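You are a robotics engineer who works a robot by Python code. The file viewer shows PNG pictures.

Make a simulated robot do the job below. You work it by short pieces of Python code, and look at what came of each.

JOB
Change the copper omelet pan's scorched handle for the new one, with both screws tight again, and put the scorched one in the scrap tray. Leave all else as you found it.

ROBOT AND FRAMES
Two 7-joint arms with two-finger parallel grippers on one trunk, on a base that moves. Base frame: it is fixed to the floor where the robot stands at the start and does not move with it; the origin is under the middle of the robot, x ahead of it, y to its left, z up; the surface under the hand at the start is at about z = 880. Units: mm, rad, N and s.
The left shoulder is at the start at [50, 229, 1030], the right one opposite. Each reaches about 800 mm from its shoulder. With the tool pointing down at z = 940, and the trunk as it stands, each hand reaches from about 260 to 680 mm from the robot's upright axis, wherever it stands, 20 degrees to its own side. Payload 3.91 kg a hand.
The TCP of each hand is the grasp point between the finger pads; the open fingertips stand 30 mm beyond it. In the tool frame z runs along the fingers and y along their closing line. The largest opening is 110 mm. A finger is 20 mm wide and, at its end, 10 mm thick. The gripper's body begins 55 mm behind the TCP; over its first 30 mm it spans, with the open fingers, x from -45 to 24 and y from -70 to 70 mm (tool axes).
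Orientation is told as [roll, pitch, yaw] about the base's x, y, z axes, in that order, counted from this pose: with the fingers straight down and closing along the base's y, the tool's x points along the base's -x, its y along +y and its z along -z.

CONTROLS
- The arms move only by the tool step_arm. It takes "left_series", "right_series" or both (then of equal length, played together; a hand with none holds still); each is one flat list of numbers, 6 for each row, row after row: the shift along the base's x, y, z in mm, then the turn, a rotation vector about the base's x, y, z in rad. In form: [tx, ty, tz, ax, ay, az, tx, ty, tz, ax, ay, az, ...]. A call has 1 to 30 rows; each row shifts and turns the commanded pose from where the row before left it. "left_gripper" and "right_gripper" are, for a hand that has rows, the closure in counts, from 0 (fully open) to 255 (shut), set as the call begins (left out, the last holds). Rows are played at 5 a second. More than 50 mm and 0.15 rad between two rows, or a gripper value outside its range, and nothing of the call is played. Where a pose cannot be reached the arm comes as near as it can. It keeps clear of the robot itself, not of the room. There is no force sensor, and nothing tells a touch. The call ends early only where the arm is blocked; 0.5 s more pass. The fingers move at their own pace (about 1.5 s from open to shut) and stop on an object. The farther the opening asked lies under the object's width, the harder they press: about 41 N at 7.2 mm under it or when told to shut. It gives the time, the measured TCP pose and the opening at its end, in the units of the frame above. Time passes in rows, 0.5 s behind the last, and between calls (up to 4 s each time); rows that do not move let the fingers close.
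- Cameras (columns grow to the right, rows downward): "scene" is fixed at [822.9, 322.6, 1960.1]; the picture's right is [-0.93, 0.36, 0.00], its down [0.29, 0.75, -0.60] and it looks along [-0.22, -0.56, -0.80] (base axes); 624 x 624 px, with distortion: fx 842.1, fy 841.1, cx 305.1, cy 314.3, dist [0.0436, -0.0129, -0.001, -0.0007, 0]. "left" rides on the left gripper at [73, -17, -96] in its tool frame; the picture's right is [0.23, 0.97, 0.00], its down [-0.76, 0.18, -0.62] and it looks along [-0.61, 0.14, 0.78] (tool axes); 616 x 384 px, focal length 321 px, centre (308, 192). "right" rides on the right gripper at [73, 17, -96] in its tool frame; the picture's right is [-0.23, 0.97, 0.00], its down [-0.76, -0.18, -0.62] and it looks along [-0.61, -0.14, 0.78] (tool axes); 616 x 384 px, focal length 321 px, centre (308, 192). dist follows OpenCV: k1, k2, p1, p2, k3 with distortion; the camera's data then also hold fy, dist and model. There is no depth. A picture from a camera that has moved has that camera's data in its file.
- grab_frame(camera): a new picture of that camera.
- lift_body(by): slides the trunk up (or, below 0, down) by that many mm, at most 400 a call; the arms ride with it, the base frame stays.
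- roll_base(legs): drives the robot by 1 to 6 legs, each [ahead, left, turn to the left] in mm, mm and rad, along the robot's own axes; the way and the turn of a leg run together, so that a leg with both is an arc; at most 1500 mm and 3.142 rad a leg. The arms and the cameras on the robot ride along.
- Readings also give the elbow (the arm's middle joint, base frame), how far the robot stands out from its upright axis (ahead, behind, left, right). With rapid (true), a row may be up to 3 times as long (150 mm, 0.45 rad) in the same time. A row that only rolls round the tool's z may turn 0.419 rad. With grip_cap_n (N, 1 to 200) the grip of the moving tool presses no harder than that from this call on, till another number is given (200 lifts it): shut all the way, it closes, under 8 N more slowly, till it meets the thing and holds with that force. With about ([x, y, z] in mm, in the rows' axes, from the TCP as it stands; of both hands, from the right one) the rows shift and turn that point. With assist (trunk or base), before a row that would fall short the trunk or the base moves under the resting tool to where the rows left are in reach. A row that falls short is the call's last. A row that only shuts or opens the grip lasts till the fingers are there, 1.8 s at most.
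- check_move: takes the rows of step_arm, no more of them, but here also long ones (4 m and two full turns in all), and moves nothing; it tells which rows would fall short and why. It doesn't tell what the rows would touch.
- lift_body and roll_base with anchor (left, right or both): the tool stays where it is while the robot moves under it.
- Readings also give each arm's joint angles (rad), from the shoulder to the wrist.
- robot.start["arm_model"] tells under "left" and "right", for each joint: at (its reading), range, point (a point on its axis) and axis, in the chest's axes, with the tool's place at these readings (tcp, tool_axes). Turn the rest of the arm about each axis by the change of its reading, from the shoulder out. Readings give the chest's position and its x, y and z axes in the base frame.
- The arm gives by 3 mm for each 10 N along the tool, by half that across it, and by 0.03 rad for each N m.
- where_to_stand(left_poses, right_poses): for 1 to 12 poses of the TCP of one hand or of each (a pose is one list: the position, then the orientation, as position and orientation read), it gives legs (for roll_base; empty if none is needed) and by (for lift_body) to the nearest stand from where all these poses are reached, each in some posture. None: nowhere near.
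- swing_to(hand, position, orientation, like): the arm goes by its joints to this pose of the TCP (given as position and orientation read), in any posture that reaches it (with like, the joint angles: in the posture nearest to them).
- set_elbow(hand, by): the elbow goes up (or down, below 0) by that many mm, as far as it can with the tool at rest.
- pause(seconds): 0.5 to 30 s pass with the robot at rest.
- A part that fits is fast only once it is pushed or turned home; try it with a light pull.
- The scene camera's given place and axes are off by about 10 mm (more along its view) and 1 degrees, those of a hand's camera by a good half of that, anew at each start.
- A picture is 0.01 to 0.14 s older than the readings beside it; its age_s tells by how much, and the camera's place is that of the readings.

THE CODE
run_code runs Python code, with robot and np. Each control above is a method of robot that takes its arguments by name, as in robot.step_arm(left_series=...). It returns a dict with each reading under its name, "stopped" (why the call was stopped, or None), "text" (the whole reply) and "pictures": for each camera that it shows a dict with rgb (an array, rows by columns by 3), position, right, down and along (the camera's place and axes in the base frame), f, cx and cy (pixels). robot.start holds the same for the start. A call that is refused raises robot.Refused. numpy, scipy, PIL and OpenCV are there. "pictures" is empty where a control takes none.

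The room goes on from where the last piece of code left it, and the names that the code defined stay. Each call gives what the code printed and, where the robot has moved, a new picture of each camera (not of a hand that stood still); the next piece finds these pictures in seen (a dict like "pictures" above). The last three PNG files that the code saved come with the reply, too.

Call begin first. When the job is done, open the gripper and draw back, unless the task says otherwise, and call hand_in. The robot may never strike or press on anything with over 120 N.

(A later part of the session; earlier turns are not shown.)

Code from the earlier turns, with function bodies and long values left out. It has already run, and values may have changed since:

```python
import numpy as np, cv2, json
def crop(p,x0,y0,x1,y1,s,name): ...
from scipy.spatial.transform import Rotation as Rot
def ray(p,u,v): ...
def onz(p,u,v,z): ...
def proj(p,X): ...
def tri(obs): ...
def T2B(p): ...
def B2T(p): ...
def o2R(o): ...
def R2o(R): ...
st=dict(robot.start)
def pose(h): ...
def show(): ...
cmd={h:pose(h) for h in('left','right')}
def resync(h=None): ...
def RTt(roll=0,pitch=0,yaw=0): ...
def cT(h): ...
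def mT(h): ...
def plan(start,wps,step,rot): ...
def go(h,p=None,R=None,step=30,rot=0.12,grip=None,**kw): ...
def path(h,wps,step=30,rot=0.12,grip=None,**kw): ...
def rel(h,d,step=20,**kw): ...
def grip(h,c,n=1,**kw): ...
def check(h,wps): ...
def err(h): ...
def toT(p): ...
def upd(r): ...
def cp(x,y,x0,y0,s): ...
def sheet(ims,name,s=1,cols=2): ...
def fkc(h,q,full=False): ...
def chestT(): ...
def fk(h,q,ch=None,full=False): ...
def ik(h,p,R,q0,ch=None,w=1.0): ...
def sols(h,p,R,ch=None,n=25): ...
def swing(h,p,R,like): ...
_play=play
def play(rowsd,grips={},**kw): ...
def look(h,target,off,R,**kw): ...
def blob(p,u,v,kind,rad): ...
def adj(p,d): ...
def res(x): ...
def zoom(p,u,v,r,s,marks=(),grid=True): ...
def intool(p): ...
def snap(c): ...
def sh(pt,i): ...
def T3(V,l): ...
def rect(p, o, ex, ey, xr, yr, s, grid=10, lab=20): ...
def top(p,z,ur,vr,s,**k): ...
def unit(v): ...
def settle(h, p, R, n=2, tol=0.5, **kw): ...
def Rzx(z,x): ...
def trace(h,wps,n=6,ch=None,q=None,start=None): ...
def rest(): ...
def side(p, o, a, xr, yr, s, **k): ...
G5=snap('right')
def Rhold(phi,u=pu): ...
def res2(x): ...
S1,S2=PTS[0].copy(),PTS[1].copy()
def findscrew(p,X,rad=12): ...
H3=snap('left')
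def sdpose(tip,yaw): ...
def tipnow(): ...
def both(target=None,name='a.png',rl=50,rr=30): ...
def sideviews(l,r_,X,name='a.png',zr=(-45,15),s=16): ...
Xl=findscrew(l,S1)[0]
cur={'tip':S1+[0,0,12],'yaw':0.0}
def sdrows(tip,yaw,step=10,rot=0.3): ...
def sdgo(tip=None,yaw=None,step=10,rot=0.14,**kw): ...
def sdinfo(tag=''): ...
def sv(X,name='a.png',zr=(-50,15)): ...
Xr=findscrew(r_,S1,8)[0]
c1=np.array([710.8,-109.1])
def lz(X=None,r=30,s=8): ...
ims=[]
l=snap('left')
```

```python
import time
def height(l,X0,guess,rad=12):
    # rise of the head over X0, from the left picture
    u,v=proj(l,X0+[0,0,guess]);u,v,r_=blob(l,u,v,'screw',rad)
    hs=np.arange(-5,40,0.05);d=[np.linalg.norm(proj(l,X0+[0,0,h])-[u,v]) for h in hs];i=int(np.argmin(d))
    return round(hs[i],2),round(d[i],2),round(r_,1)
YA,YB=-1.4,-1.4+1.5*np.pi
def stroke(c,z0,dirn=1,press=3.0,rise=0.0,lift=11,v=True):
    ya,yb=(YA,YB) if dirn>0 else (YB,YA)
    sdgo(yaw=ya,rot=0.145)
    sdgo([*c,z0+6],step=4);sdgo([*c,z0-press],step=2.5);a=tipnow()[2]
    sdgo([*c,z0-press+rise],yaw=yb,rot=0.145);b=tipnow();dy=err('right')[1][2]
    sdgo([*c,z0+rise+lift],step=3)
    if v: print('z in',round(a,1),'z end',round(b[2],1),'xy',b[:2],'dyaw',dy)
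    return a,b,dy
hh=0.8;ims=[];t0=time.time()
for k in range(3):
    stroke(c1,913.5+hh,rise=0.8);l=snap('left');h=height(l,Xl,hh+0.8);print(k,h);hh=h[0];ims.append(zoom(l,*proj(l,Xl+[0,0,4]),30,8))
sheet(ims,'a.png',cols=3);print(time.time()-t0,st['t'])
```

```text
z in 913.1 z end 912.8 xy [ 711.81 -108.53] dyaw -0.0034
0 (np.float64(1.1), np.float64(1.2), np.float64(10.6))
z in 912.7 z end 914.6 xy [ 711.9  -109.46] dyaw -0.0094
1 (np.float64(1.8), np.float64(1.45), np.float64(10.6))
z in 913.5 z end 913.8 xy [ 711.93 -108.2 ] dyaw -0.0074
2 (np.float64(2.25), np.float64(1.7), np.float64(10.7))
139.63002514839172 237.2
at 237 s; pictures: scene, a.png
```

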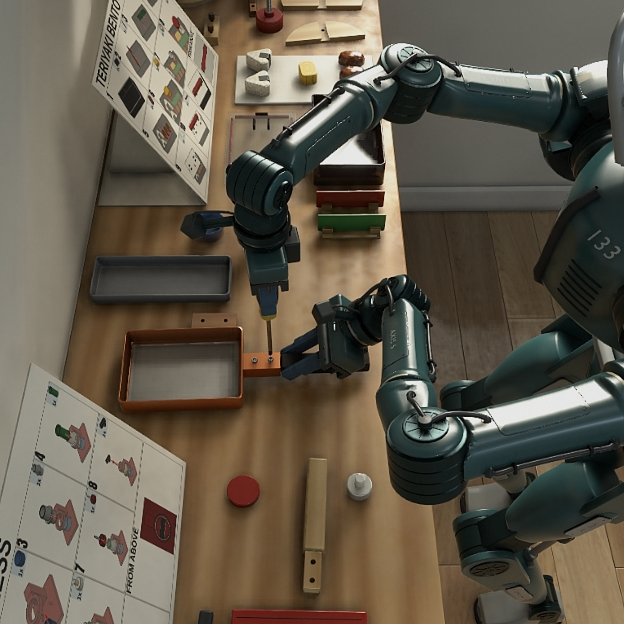

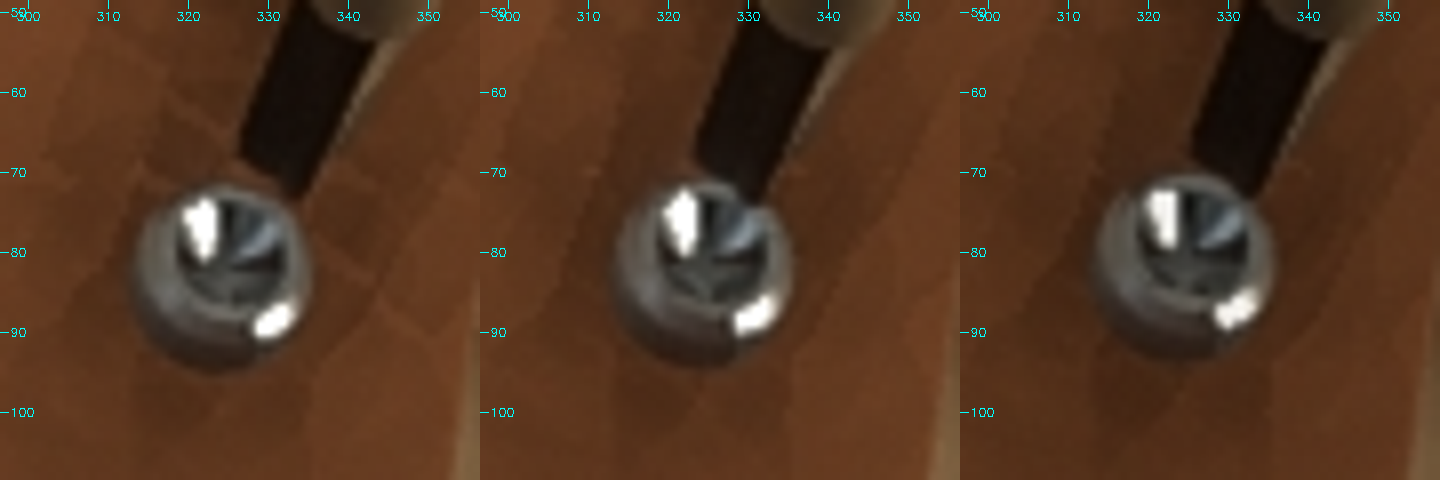

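```python
def windto(yaw):
    d=yaw-cur['yaw']
    if abs(d)<1e-6: return
    n=int(np.ceil(abs(d)/0.38));z=cmd['right'][1][:,2];ax_=-z
    play({'right':[np.r_[0,0,0,ax_*d/n]]*n});cur['yaw']=yaw
def stroke(c,z0,dirn=1,press=3.0,rise=0.0,lift=12,v=True):
    ya,yb=(YA,YB) if dirn>0 else (YB,YA)
    windto(ya)
    sdgo([*c,z0+7],step=4);sdgo([*c,z0-press],step=2.5);a=tipnow()[2]
    sdgo([*c,z0-press+rise],yaw=yb,rot=0.145);b=tipnow();dy=err('right')[1][2]
    sdgo([*c,z0+rise+lift],step=3)
    if v: print('z in',round(a,1),'z end',round(b[2],1),'xy',b[:2],'dyaw',dy)
    return a,b,dy
ims=[];t0=time.time()
for k in range(4):
    stroke(c1,913+hh,rise=0.55);l=snap('left');h=height(l,Xl,hh+0.55);print(k,h);ims.append(zoom(l,*proj(l,Xl+[0,0,6]),30,8))
    d=h[0]-hh;hh=h[0]
    if not 0.2<d<1.2 or h[2]<9.5: break
sheet(ims,'a.png',cols=2);print(time.time()-t0,st['t'])
```

```text
z in 915.0 z end 915.7 xy [ 712.58 -109.49] dyaw -0.0084
0 (np.float64(3.15), np.float64(2.47), np.float64(10.7))
z in 915.0 z end 914.2 xy [ 711.2  -108.37] dyaw -0.0094
1 (np.float64(2.85), np.float64(2.62), np.float64(10.7))
78.39399337768555 264.5
at 264 s; pictures: scene, a.png
```

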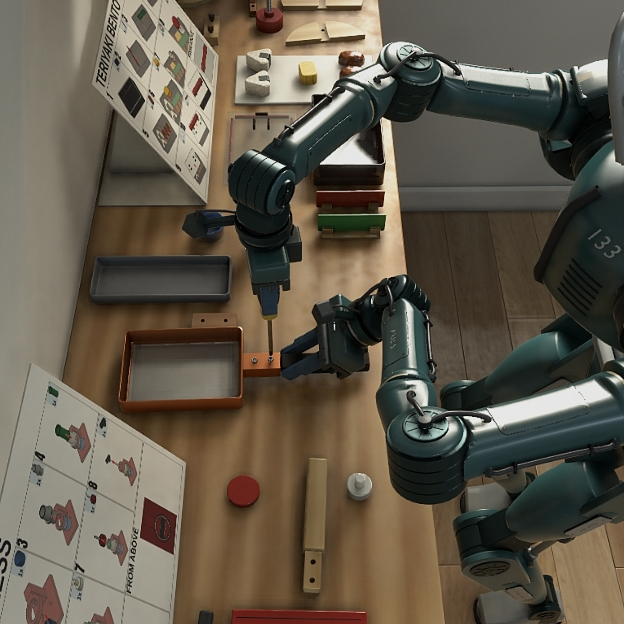

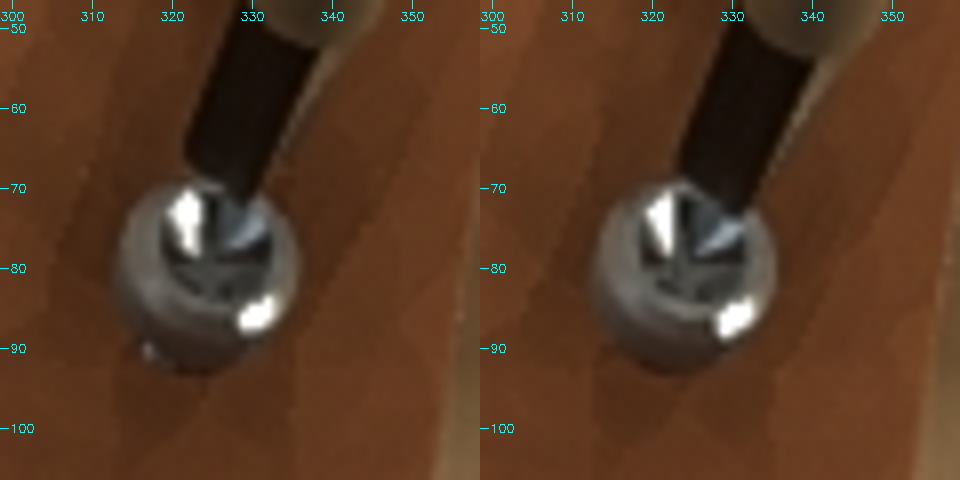

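```python
l0=snap('left')
windto(YA);sdgo([*c1,922],step=4);sdgo([*c1,912.5],step=2.5);sdinfo();ims=[lz(Xl+[0,0,4])]
for y in np.linspace(YA,YB,5)[1:]:
    sdgo(yaw=y,rot=0.145);sdinfo();ims.append(lz(Xl+[0,0,4]))
sdgo([*c1,921],step=2);ims.append(lz(Xl+[0,0,4]));sdinfo()
sdgo([*c1,945],step=6);sdgo([c1[0],c1[1]-25,945],step=10)
l=snap('left');print(height(l,Xl,3))
sheet(ims,'a.png',cols=3)
sheet([zoom(p,325,70,60,6) for p in(H3,l0,l)],'b.png',cols=3)
```

```text
cmd [ 710.8 -109.1  912.5] -1.4 tip [ 711.83 -107.87  915.11] dif [1.03 1.23 2.61] tilt [6. 4.] dyaw -0.007 chest z 1156.9 q7 2.302
 cmd [ 710.8 -109.1  912.5] -0.22 tip [ 711.15 -107.44  915.21] dif [0.35 1.66 2.71] tilt [5. 4.] dyaw -0.01 chest z 1157.4 q7 1.171
 cmd [ 710.8 -109.1  912.5] 0.96 tip [ 709.85 -107.95  914.41] dif [-0.95  1.15  1.91] tilt [-0.  3.] dyaw -0.014 chest z 1154.6 q7 0.002
 cmd [ 710.8 -109.1  912.5] 2.13 tip [ 709.83 -108.09  915.5 ] dif [-0.97  1.01  3.  ] tilt [2. 0.] dyaw -0.01 chest z 1154.9 q7 -1.166
 cmd [ 710.8 -109.1  912.5] 3.31 tip [ 711.13 -107.65  914.8 ] dif [0.33 1.45 2.3 ] tilt [9. 1.] dyaw -0.011 chest z 1158.6 q7 -2.314
 cmd [ 710.8 -109.1  921. ] 3.31 tip [ 710.89 -108.17  916.8 ] dif [ 0.09  0.93 -4.2 ] tilt [ 2. -2.] dyaw -0.005 chest z 1157.8 q7 -2.328
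(np.float64(5.1), np.float64(1.13), np.float64(10.8))
at 282 s; pictures: scene, right, a.png
```

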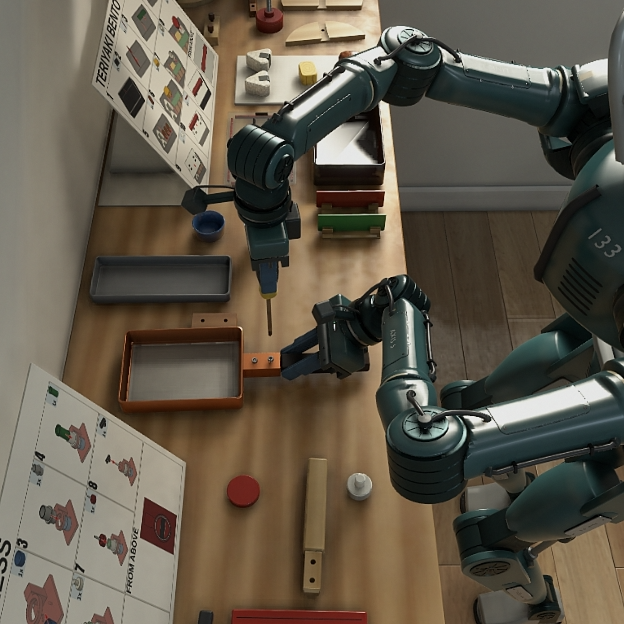

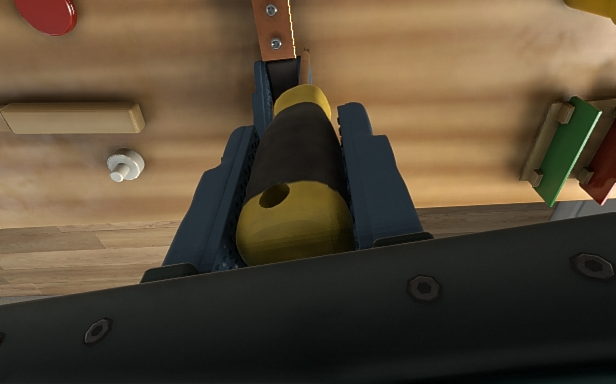

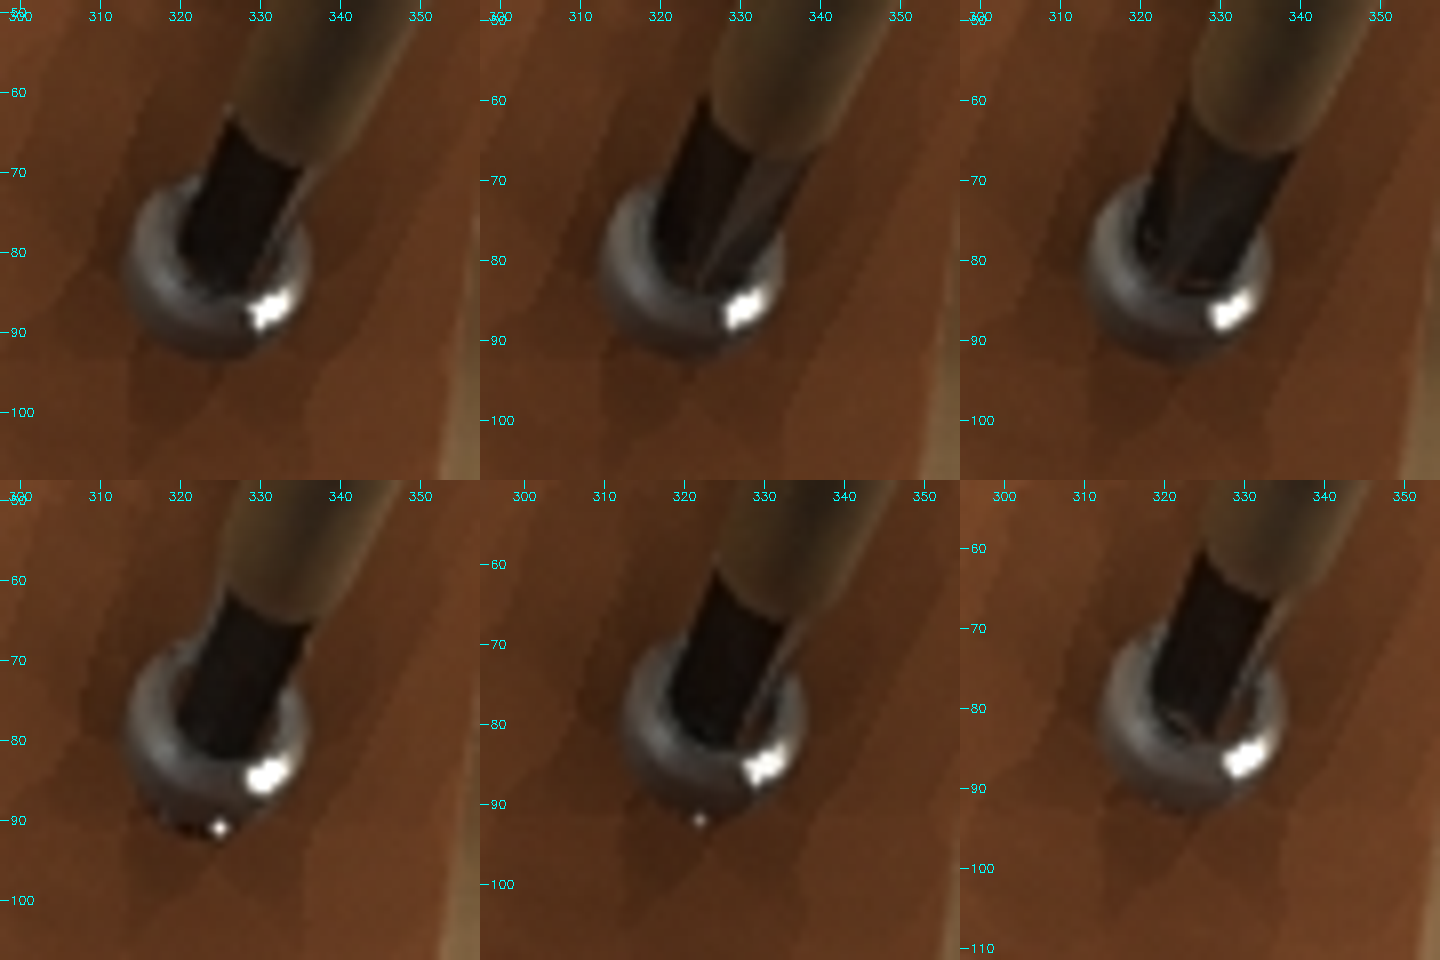

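View /workdir/runs/start0/b.png

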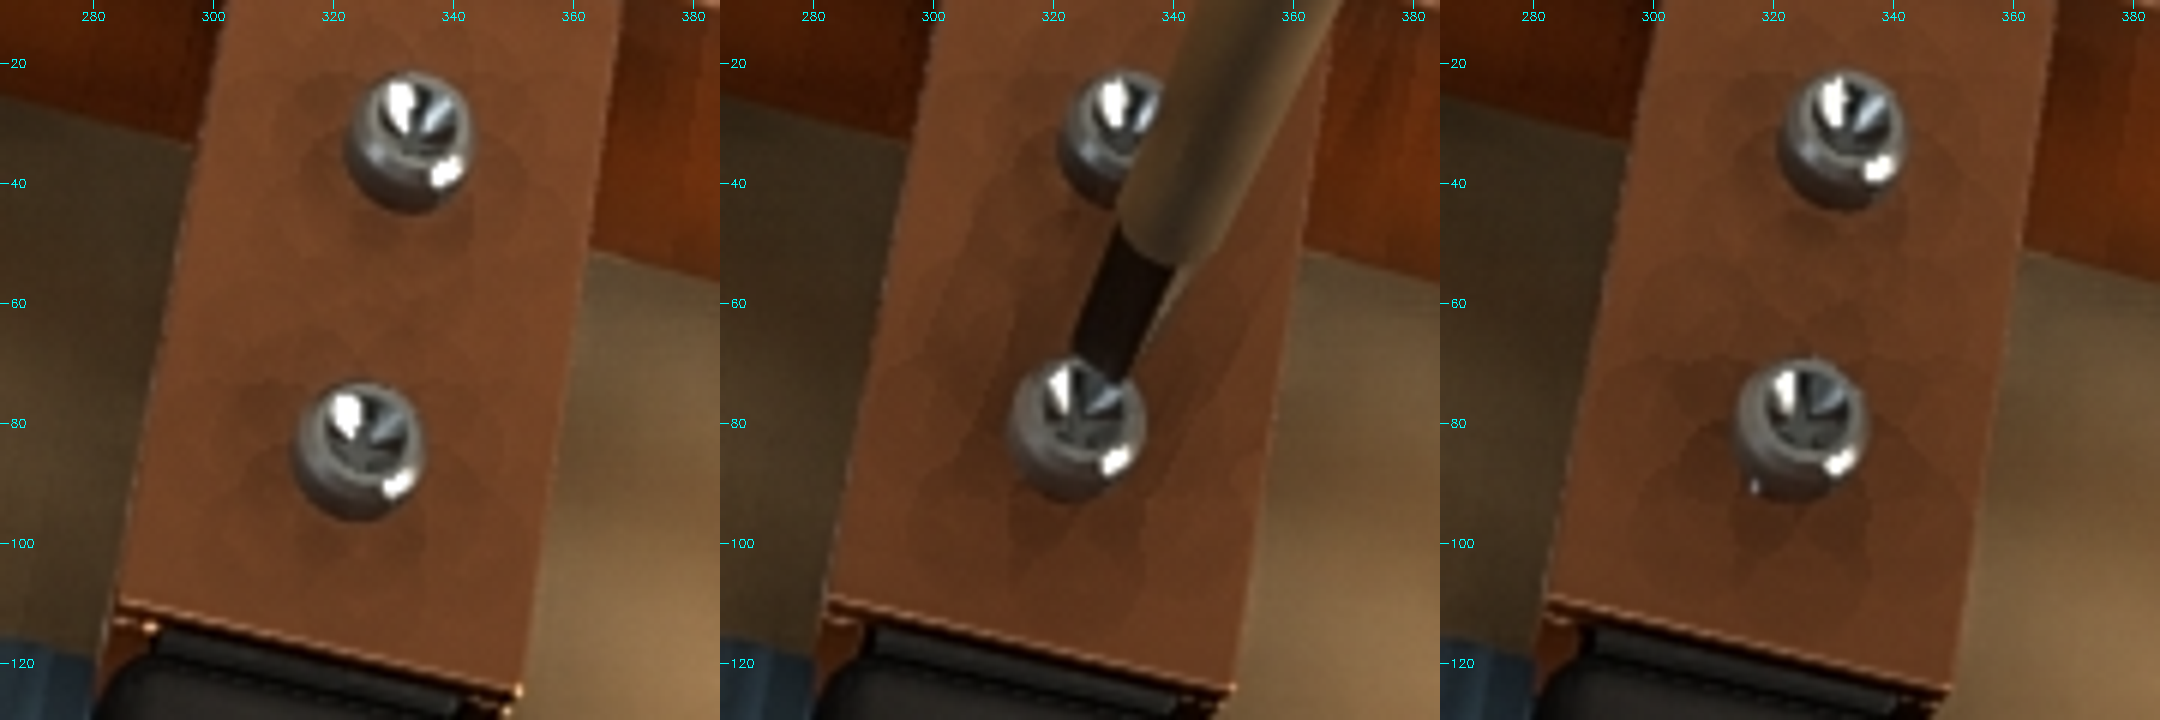

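```python
LREF=snap('left')
def lsnap():
    l=snap('left');q=dict(LREF);q['rgb']=l['rgb'];return q
X2l=findscrew(LREF,S2)[0];print(X2l)
c2=c1+[24.1,0.95]
windto(YA);sdgo([*c2,940],step=8);sdgo([*c2,924],step=5);rest();sdinfo()
r_=snap('right');X2r=findscrew(r_,S2,8)[0];print(X2r)
def sv(X,name='a.png',zr=(-50,15)):
    l=lsnap();r_=snap('right');ims=[]
    for p,x_ in((l,X[0]),(r_,X[1])):
        im,n=side(p,x_,[0,0,-1],zr,(-10,10),16,grid=2,lab=4);ims.append(im);print('n',n)
    sheet(ims,name,cols=1);return l,r_
sv((X2l,X2r));
```

```text
[ 735.72 -106.53  917.05]
 cmd [ 734.9  -108.15  924.  ] -1.4 tip [ 733.9  -106.77  919.6 ] dif [-1.    1.38 -4.4 ] tilt [3. 0.] dyaw -0.012 chest z 1154.5 q7 2.192
[ 735.22 -106.54  917.05]
n [-0.14 -0.99 -0.  ]
n [-1.    0.09  0.  ]
at 288 s; pictures: scene, right, a.png
```

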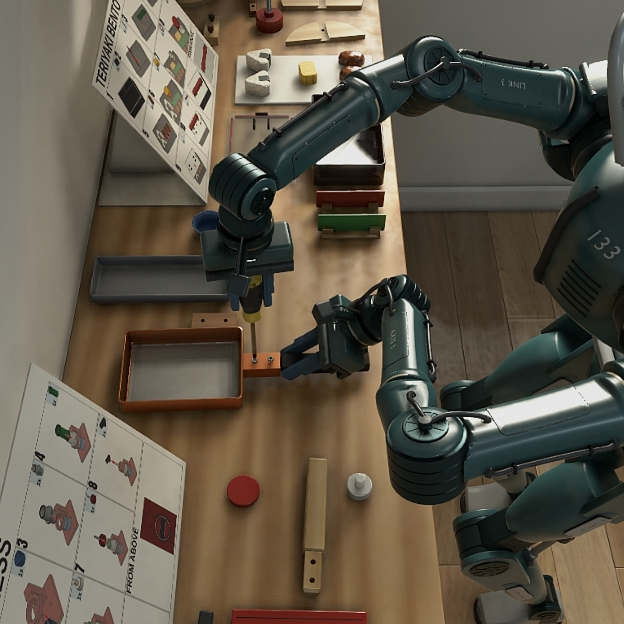

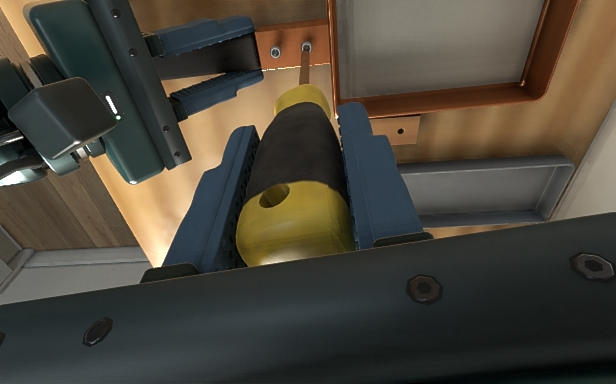

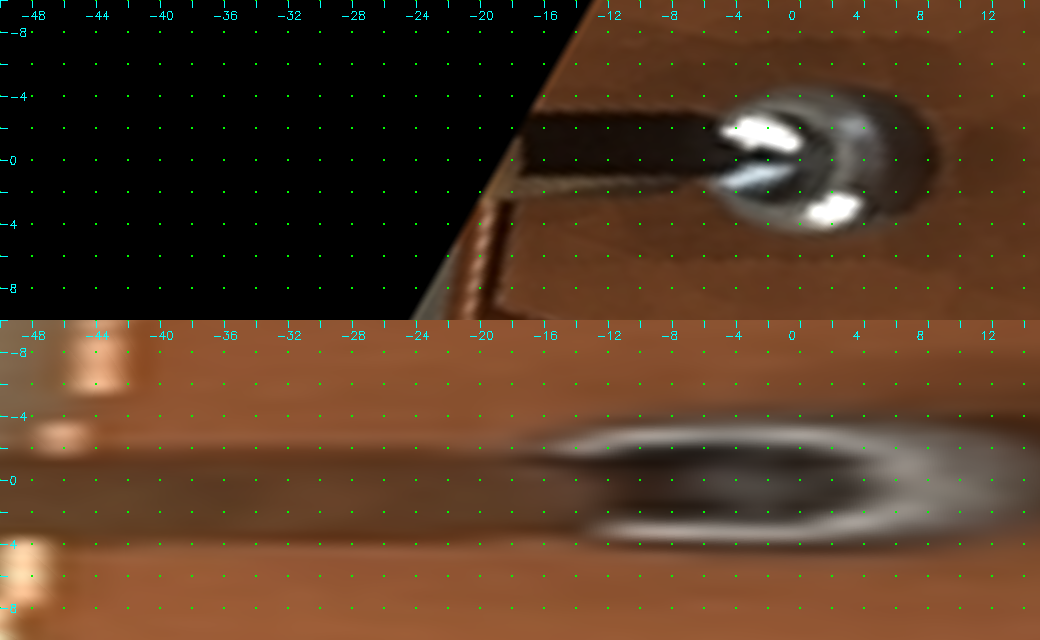

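```python
c2=c2+[0.3,-0.3];hh=0;ims=[];t0=time.time()
for k in range(4):
    stroke(c2,913+hh,rise=0.55,lift=16);l=lsnap();h=height(l,X2l,hh+0.55);print(k,h);ims.append(zoom(l,335,30,30,8))
    hh=h[0]
    if h[2]<9.5 or h[1]>4: break
sheet(ims,'a.png',cols=2);print(time.time()-t0,st['t'])
```

```text
z in 914.1 z end 913.3 xy [ 735.9  -107.63] dyaw -0.0114
0 (np.float64(0.3), np.float64(0.21), np.float64(10.5))
z in 911.8 z end 913.3 xy [ 736.24 -107.78] dyaw -0.0164
1 (np.float64(1.0), np.float64(0.1), np.float64(10.4))
z in 912.6 z end 912.5 xy [ 734.97 -107.36] dyaw -0.0154
2 (np.float64(1.5), np.float64(0.1), np.float64(10.5))
z in 914.2 z end 913.5 xy [ 734.72 -108.01] dyaw -0.0144
3 (np.float64(2.05), np.float64(0.32), np.float64(10.6))
155.44662475585938 341.3
at 341 s; pictures: scene, right, a.png
```

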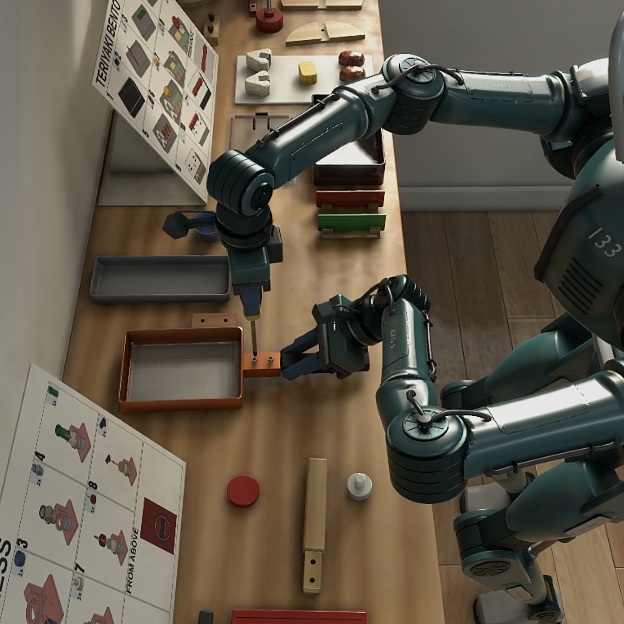

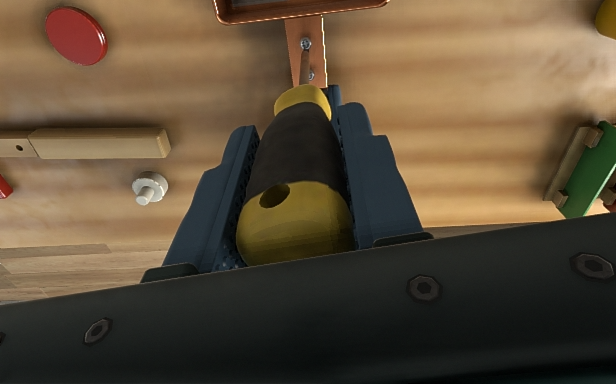

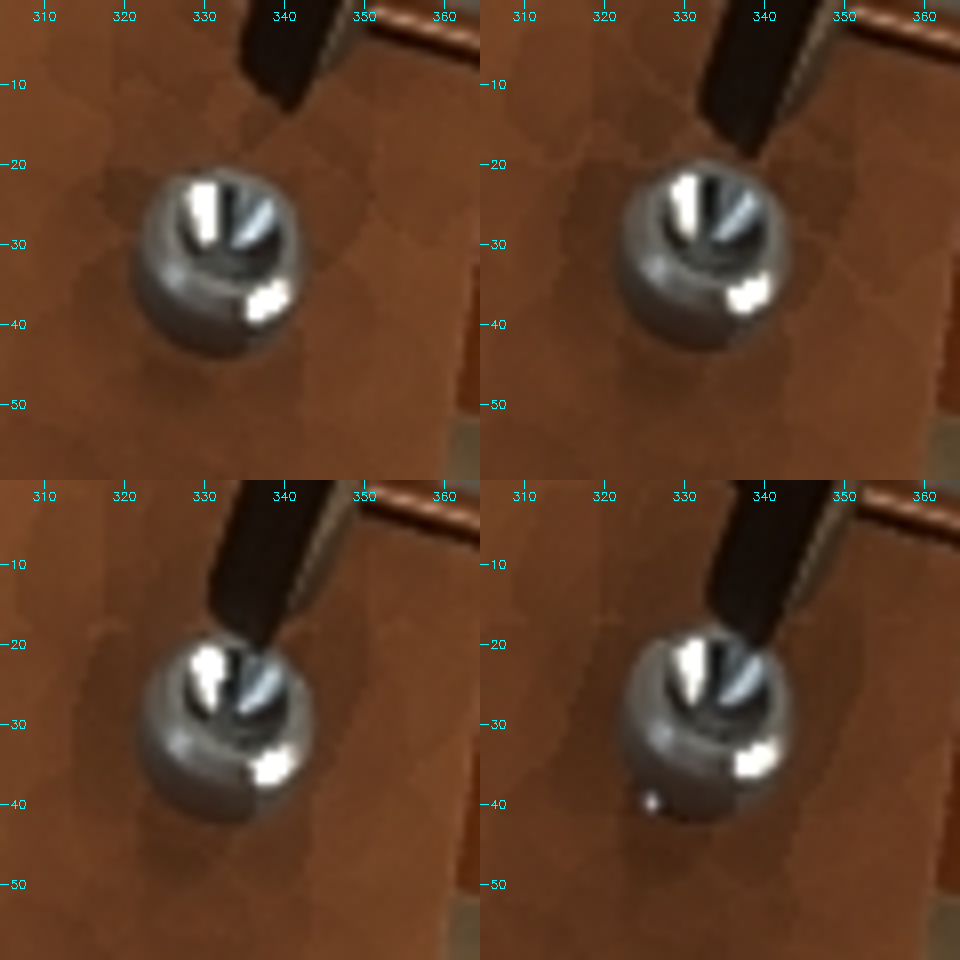

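```python
ims=[]
for k in range(4):
    stroke(c2,913+hh,rise=0.55,lift=17);l=lsnap();h=height(l,X2l,hh+0.55);print(k,h,tipnow());ims.append(zoom(l,335,30,30,8))
    hh=h[0]
    if h[2]<9.5 or h[1]>4: break
sheet(ims,'a.png',cols=2)
```

```text
z in 914.5 z end 915.0 xy [ 734.53 -108.29] dyaw -0.0164
0 (np.float64(2.7), np.float64(0.05), np.float64(10.5)) [ 733.63 -106.28  926.3 ]
z in 917.2 z end 919.0 xy [ 737.14 -106.54] dyaw -0.0164
1 (np.float64(2.7), np.float64(0.74), np.float64(10.4)) [ 733.67 -106.93  927.3 ]
z in 918.6 z end 917.8 xy [ 735.58 -106.7 ] dyaw -0.0184
2 (np.float64(2.45), np.float64(0.61), np.float64(10.6)) [ 733.68 -107.32  927.1 ]
z in 918.7 z end 918.5 xy [ 736.16 -105.19] dyaw -0.0253
3 (np.float64(2.65), np.float64(0.7), np.float64(10.4)) [ 734.32 -106.94  925.  ]
at 398 s; pictures: scene, a.png
```

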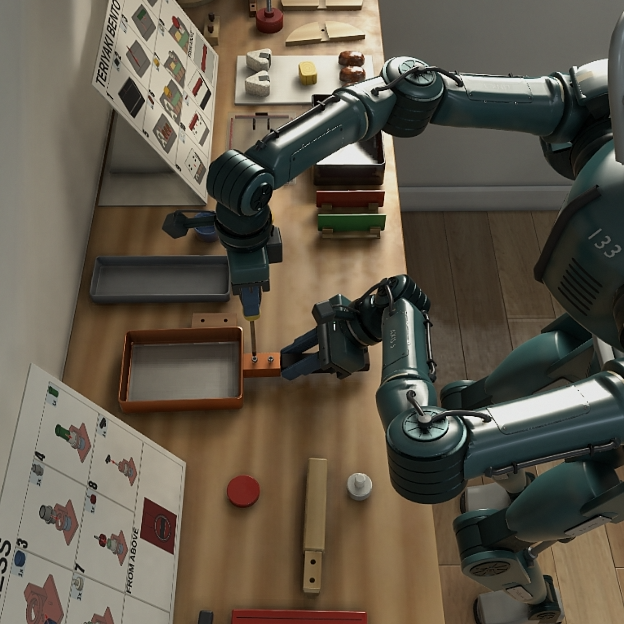

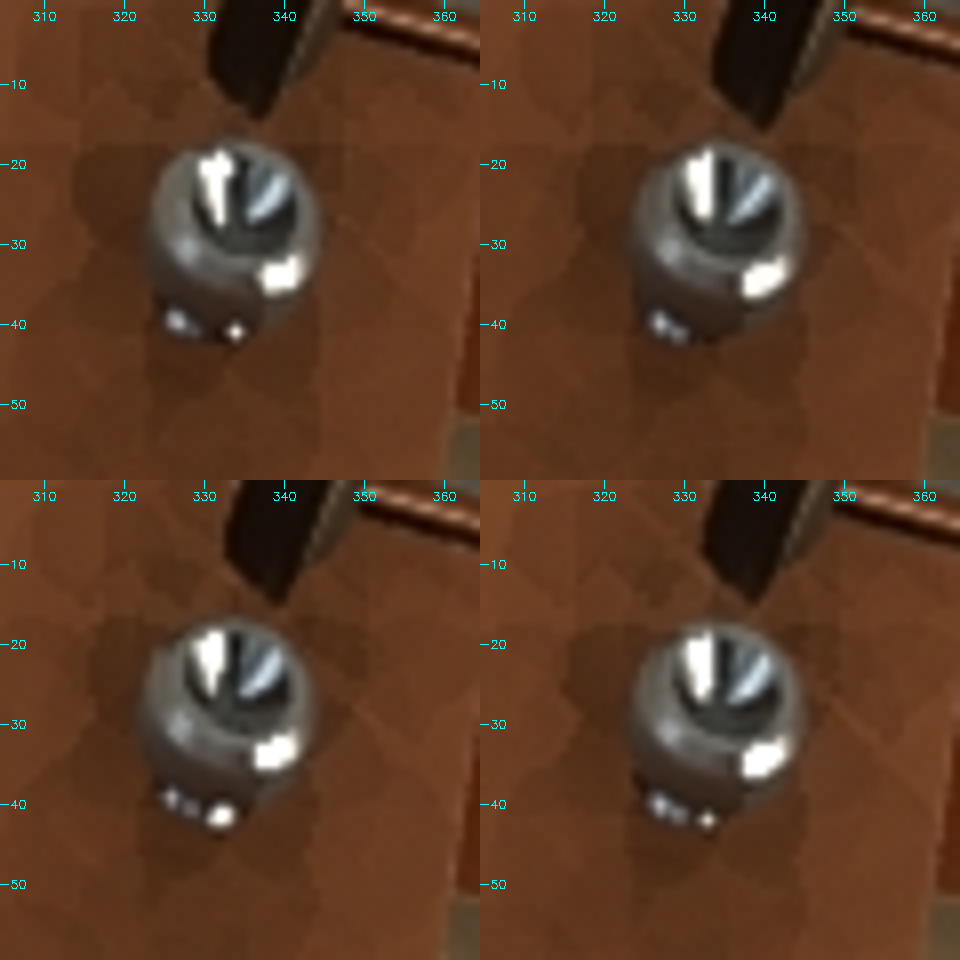

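```python
sdinfo();print(st['text'])
for z in(940,950,940,950):
    sdgo([*c2,z],step=5);sdinfo();rest();sdinfo()
```

```text
cmd [ 735.2  -108.45  933.  ] 3.31 tip [ 734.32 -106.94  925.  ] dif [-0.88  1.51 -8.  ] tilt [3. 1.] dyaw -0.02 chest z 1158.5 q7 -2.438
t: 397.9
left_position: [586.3, -338.7, 917.7]
left_orientation: [-0.002, 0.846, 2.826]
left_opening: 27.0
left_joint angles: [1.543, 0.321, -1.923, 1.943, 0.564, -1.452, -1.243]
left_elbow: [555.7, -30.4, 1142.6]
right_position: [650.1, -358.6, 1093.0]
right_orientation: [-0.001, 0.003, 2.931]
right_opening: 32.4
right_joint angles: [1.829, -0.113, -1.604, 0.728, 1.787, -1.719, -2.438]
right_elbow: [380.4, -481.3, 1236.1]
right joints allow a turn about the tool's z of: [5.585, -0.524]
trunk travel left (down, up): [-376.0, 127.0]
robot x, y, heading: [118.4, -196.3, -0.364]
stands out: [657.0, 295.0, 370.0, 295.0]
chest position: [118.5, -196.7, 1158.5]
chest axes: [[0.935, -0.3546, 0.0], [0.3546, 0.935, 0.0], [0.0, 0.0, 1.0]]
 cmd [ 735.2  -108.45  940.  ] 3.31 tip [ 732.18 -106.17  932.8 ] dif [-3.02  2.28 -7.2 ] tilt [1. 1.] dyaw -0.02 chest z 1158.5 q7 -2.447
 cmd [ 735.2  -108.45  940.  ] 3.31 tip [ 732.48 -106.03  932.9 ] dif [-2.72  2.42 -7.1 ] tilt [3. 1.] dyaw -0.02 chest z 1158.5 q7 -2.447
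 cmd [ 735.2  -108.45  950.  ] 3.31 tip [ 734.6  -106.83  942.3 ] dif [-0.6   1.62 -7.7 ] tilt [3. 1.] dyaw -0.02 chest z 1158.5 q7 -2.461
 cmd [ 735.2  -108.45  950.  ] 3.31 tip [ 734.54 -106.96  942.3 ] dif [-0.66  1.49 -7.7 ] tilt [3. 1.] dyaw -0.02 chest z 1158.5 q7 -2.459
 cmd [ 735.2  -108.45  940.  ] 3.31 tip [ 733.3  -108.85  932.4 ] dif [-1.9 -0.4 -7.6] tilt [1. 1.] dyaw -0.02 chest z 1158.5 q7 -2.445
 cmd [ 735.2  -108.45  940.  ] 3.31 tip [ 733.76 -108.86  932.6 ] dif [-1.44 -0.41 -7.4 ] tilt [3. 1.] dyaw -0.02 chest z 1158.5 q7 -2.445
 cmd [ 735.2  -108.45  950.  ] 3.31 tip [ 734.55 -107.28  943.5 ] dif [-0.65  1.17 -6.5 ] tilt [3. 1.] dyaw -0.02 chest z 1158.5 q7 -2.461
 cmd [ 735.2  -108.45  950.  ] 3.31 tip [ 734.68 -107.34  943.3 ] dif [-0.52  1.11 -6.7 ] tilt [3. 1.] dyaw -0.02 chest z 1158.5 q7 -2.461
at 403 s; pictures: scene, right
```

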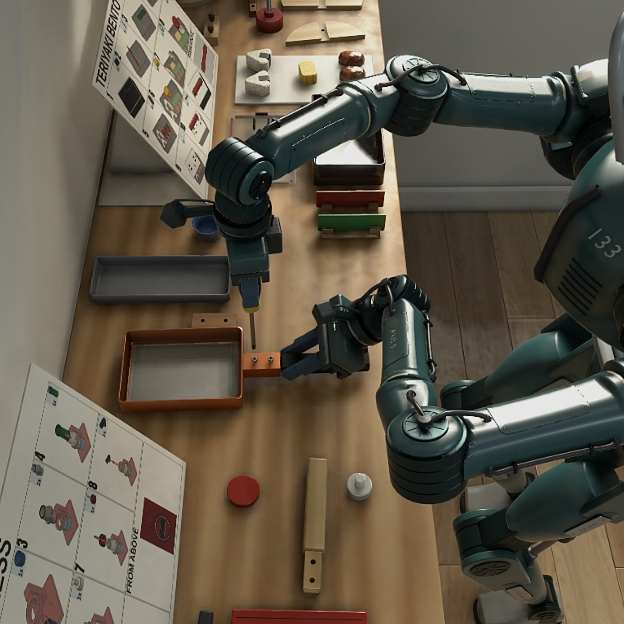

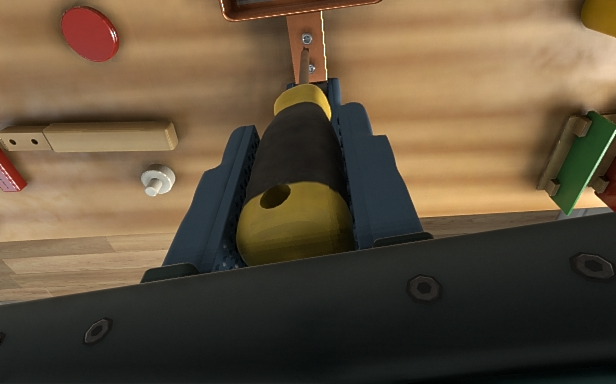

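```python
def play(rowsd,grips={},**kw):
    out={}
    for h,v in rowsd.items():
        p,R=cmd[h];pd,Rd=p.copy(),R.copy();o=[]
        for row in v:
            pd=pd+row[:3];Rd=Rot.from_rotvec(row[3:]).as_matrix()@Rd
            d=np.round(pd-p,1) if np.any(row[:3]) else np.zeros(3)
            w=np.round(Rot.from_matrix(Rd@R.T).as_rotvec(),3) if np.any(row[3:]) else np.zeros(3)
            p=p+d;R=Rot.from_rotvec(w).as_matrix()@R;o.append(np.r_[d,w])
        out[h]=o
    r=_play(out,grips,**kw)
    if 'out of reach' in r['text'] or 'short' in r['text']:
        for h in rowsd: resync(h)
    return r
def shiftcmd(h,d,w=(0,0,0)):
    p,R=cmd[h];cmd[h]=(p+T2B(d),Rot.from_rotvec(T2B(w)).as_matrix()@R)
shiftcmd('right',[-0.8,0.8,-7.0],(0,0,-0.018))
sdgo([*c2,935],step=5);sdinfo();windto(YA);sdgo([*c2,926],step=4);rest();sdinfo()
r_=snap('right');X2r=findscrew(r_,S2+[0,0,2.7],8)[0];print(X2r)
sv((X2l+[0,0,2.7],X2r));
sheet([zoom(G5,308,150,150,3),zoom(r_,308,150,150,3)],'b.png')
```

```text
cmd [ 735.2  -108.45  935.  ] 3.31 tip [ 732.93 -108.66  933.8 ] dif [-2.27 -0.21 -1.2 ] tilt [ 2. -1.] dyaw 0.002 chest z 1154.7 q7 -2.473
 cmd [ 735.2  -108.45  926.  ] -1.4 tip [ 734.55 -108.61  925.1 ] dif [-0.65 -0.16 -0.9 ] tilt [-1. -0.] dyaw 0.002 chest z 1158.3 q7 2.213
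[ 735.72 -106.79  919.75]
n [-0.14 -0.99 -0.  ]
n [-1.    0.07  0.  ]
at 409 s; pictures: scene, right, a.png, b.png
```

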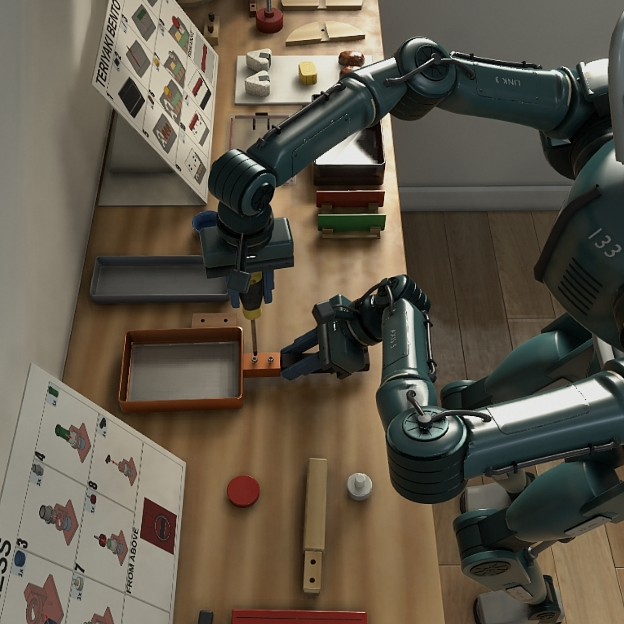

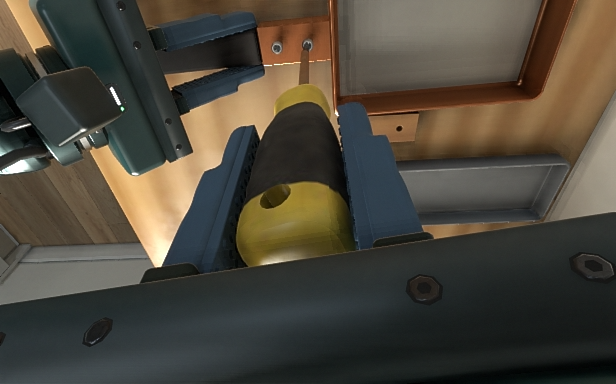

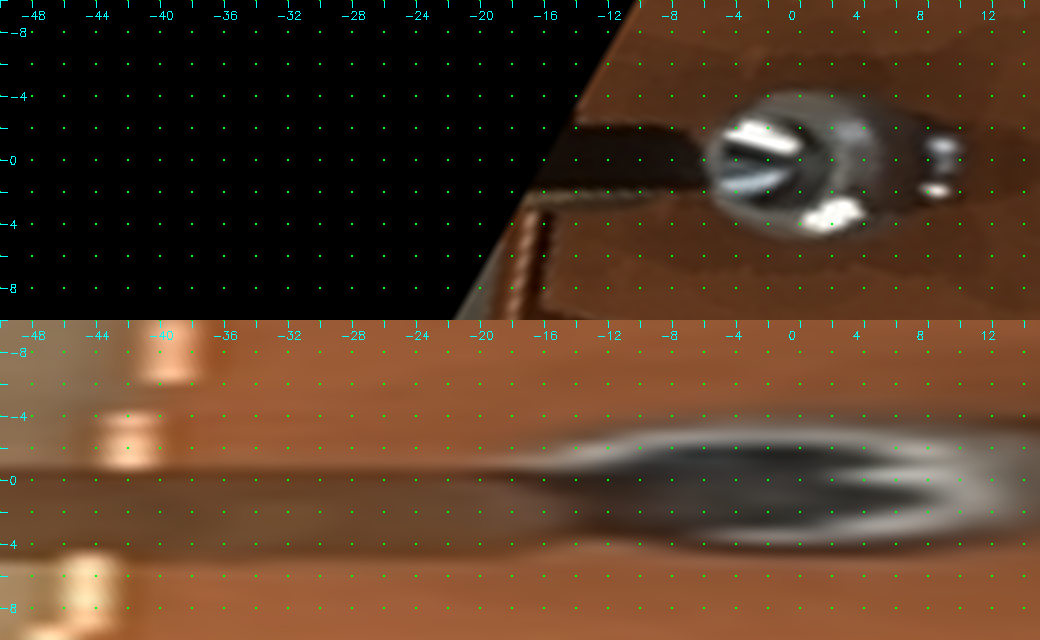

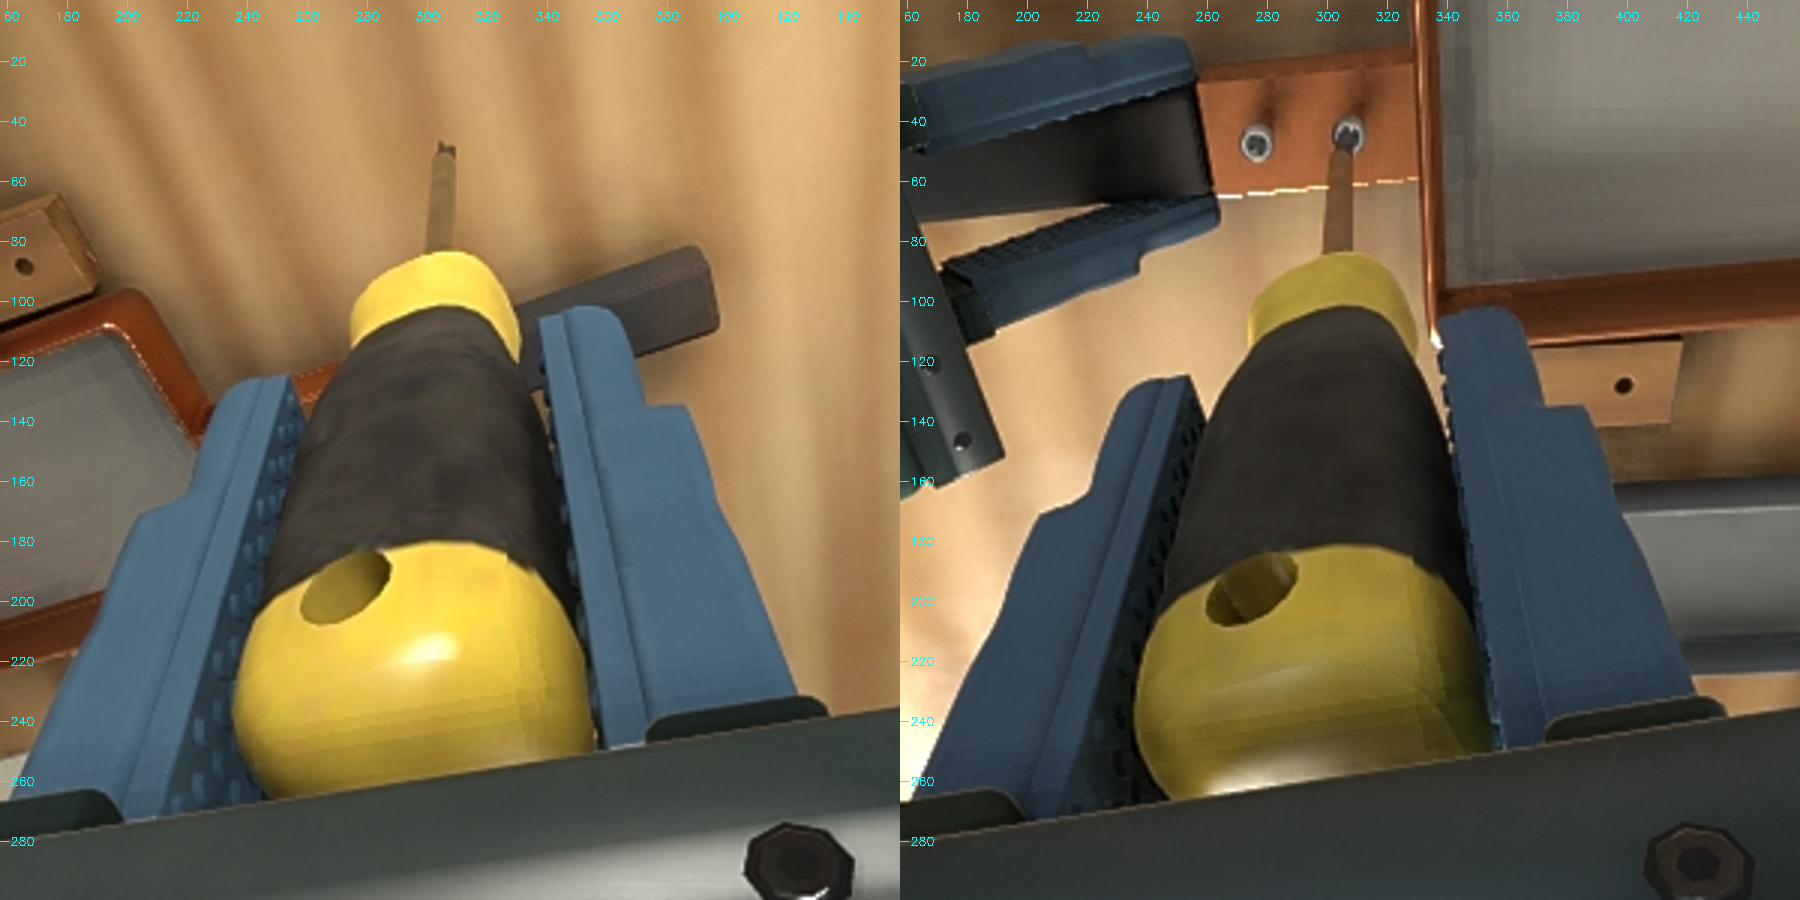

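```python
TIP=np.array([-1.2,0.3,168.])
cur['tip']=cT('right')[0]+cT('right')[1]@TIP;print(cur)
c2=cur['tip'][:2]+[1.3,0.0]
for z in(921,917,914):
    sdgo([*c2,z],step=2.5);sdinfo()
ims=[zoom(lsnap(),335,30,30,8)]
for y in np.linspace(YA,YB,5)[1:]:
    sdgo(yaw=y,rot=0.145);sdinfo();ims.append(zoom(lsnap(),335,30,30,8))
sdgo([*c2,932],step=3);sdinfo();l=lsnap();print(height(l,X2l,2.7));ims.append(zoom(l,335,30,30,8))
sheet(ims,'a.png',cols=3)
```

```text
{'tip': array([ 734.38, -108.55,  926.  ]), 'yaw': -1.4}
 cmd [ 735.68 -108.55  921.  ] -1.4 tip [ 735.29 -107.84  920.1 ] dif [-0.39  0.7  -0.9 ] tilt [-1. -0.] dyaw 0.002 chest z 1158.3 q7 2.211
 cmd [ 735.68 -108.55  917.  ] -1.4 tip [ 735.41 -108.44  915.9 ] dif [-0.27  0.11 -1.1 ] tilt [-1. -0.] dyaw 0.002 chest z 1158.3 q7 2.215
 cmd [ 735.68 -108.55  914.  ] -1.4 tip [ 734.46 -107.16  915.1 ] dif [-1.22  1.39  1.1 ] tilt [-1.  2.] dyaw 0.002 chest z 1158.4 q7 2.217
 cmd [ 735.68 -108.55  914.  ] -0.22 tip [ 735.74 -108.71  915.31] dif [ 0.06 -0.16  1.31] tilt [6. 6.] dyaw 0.007 chest z 1155.0 q7 1.059
 cmd [ 735.68 -108.55  914.  ] 0.96 tip [ 736.3  -108.38  914.3 ] dif [0.62 0.17 0.3 ] tilt [ 4. -4.] dyaw 0.006 chest z 1161.0 q7 -0.101
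 cmd [ 735.68 -108.55  914.  ] 2.13 tip [ 735.53 -107.7   914.8 ] dif [-0.15  0.85  0.8 ] tilt [4. 5.] dyaw 0.003 chest z 1157.9 q7 -1.272
 cmd [ 735.68 -108.55  914.  ] 3.31 tip [ 735.05 -108.5   914.  ] dif [-0.63  0.05 -0.  ] tilt [6. 5.] dyaw 0.002 chest z 1159.2 q7 -2.445
 cmd [ 735.68 -108.55  932.  ] 3.31 tip [ 734.78 -107.1   931.1 ] dif [-0.9   1.44 -0.9 ] tilt [4. 4.] dyaw -0.0 chest z 1159.2 q7 -2.456
(np.float64(2.5), np.float64(0.59), np.float64(10.5))
at 421 s; pictures: scene, right, a.png
```

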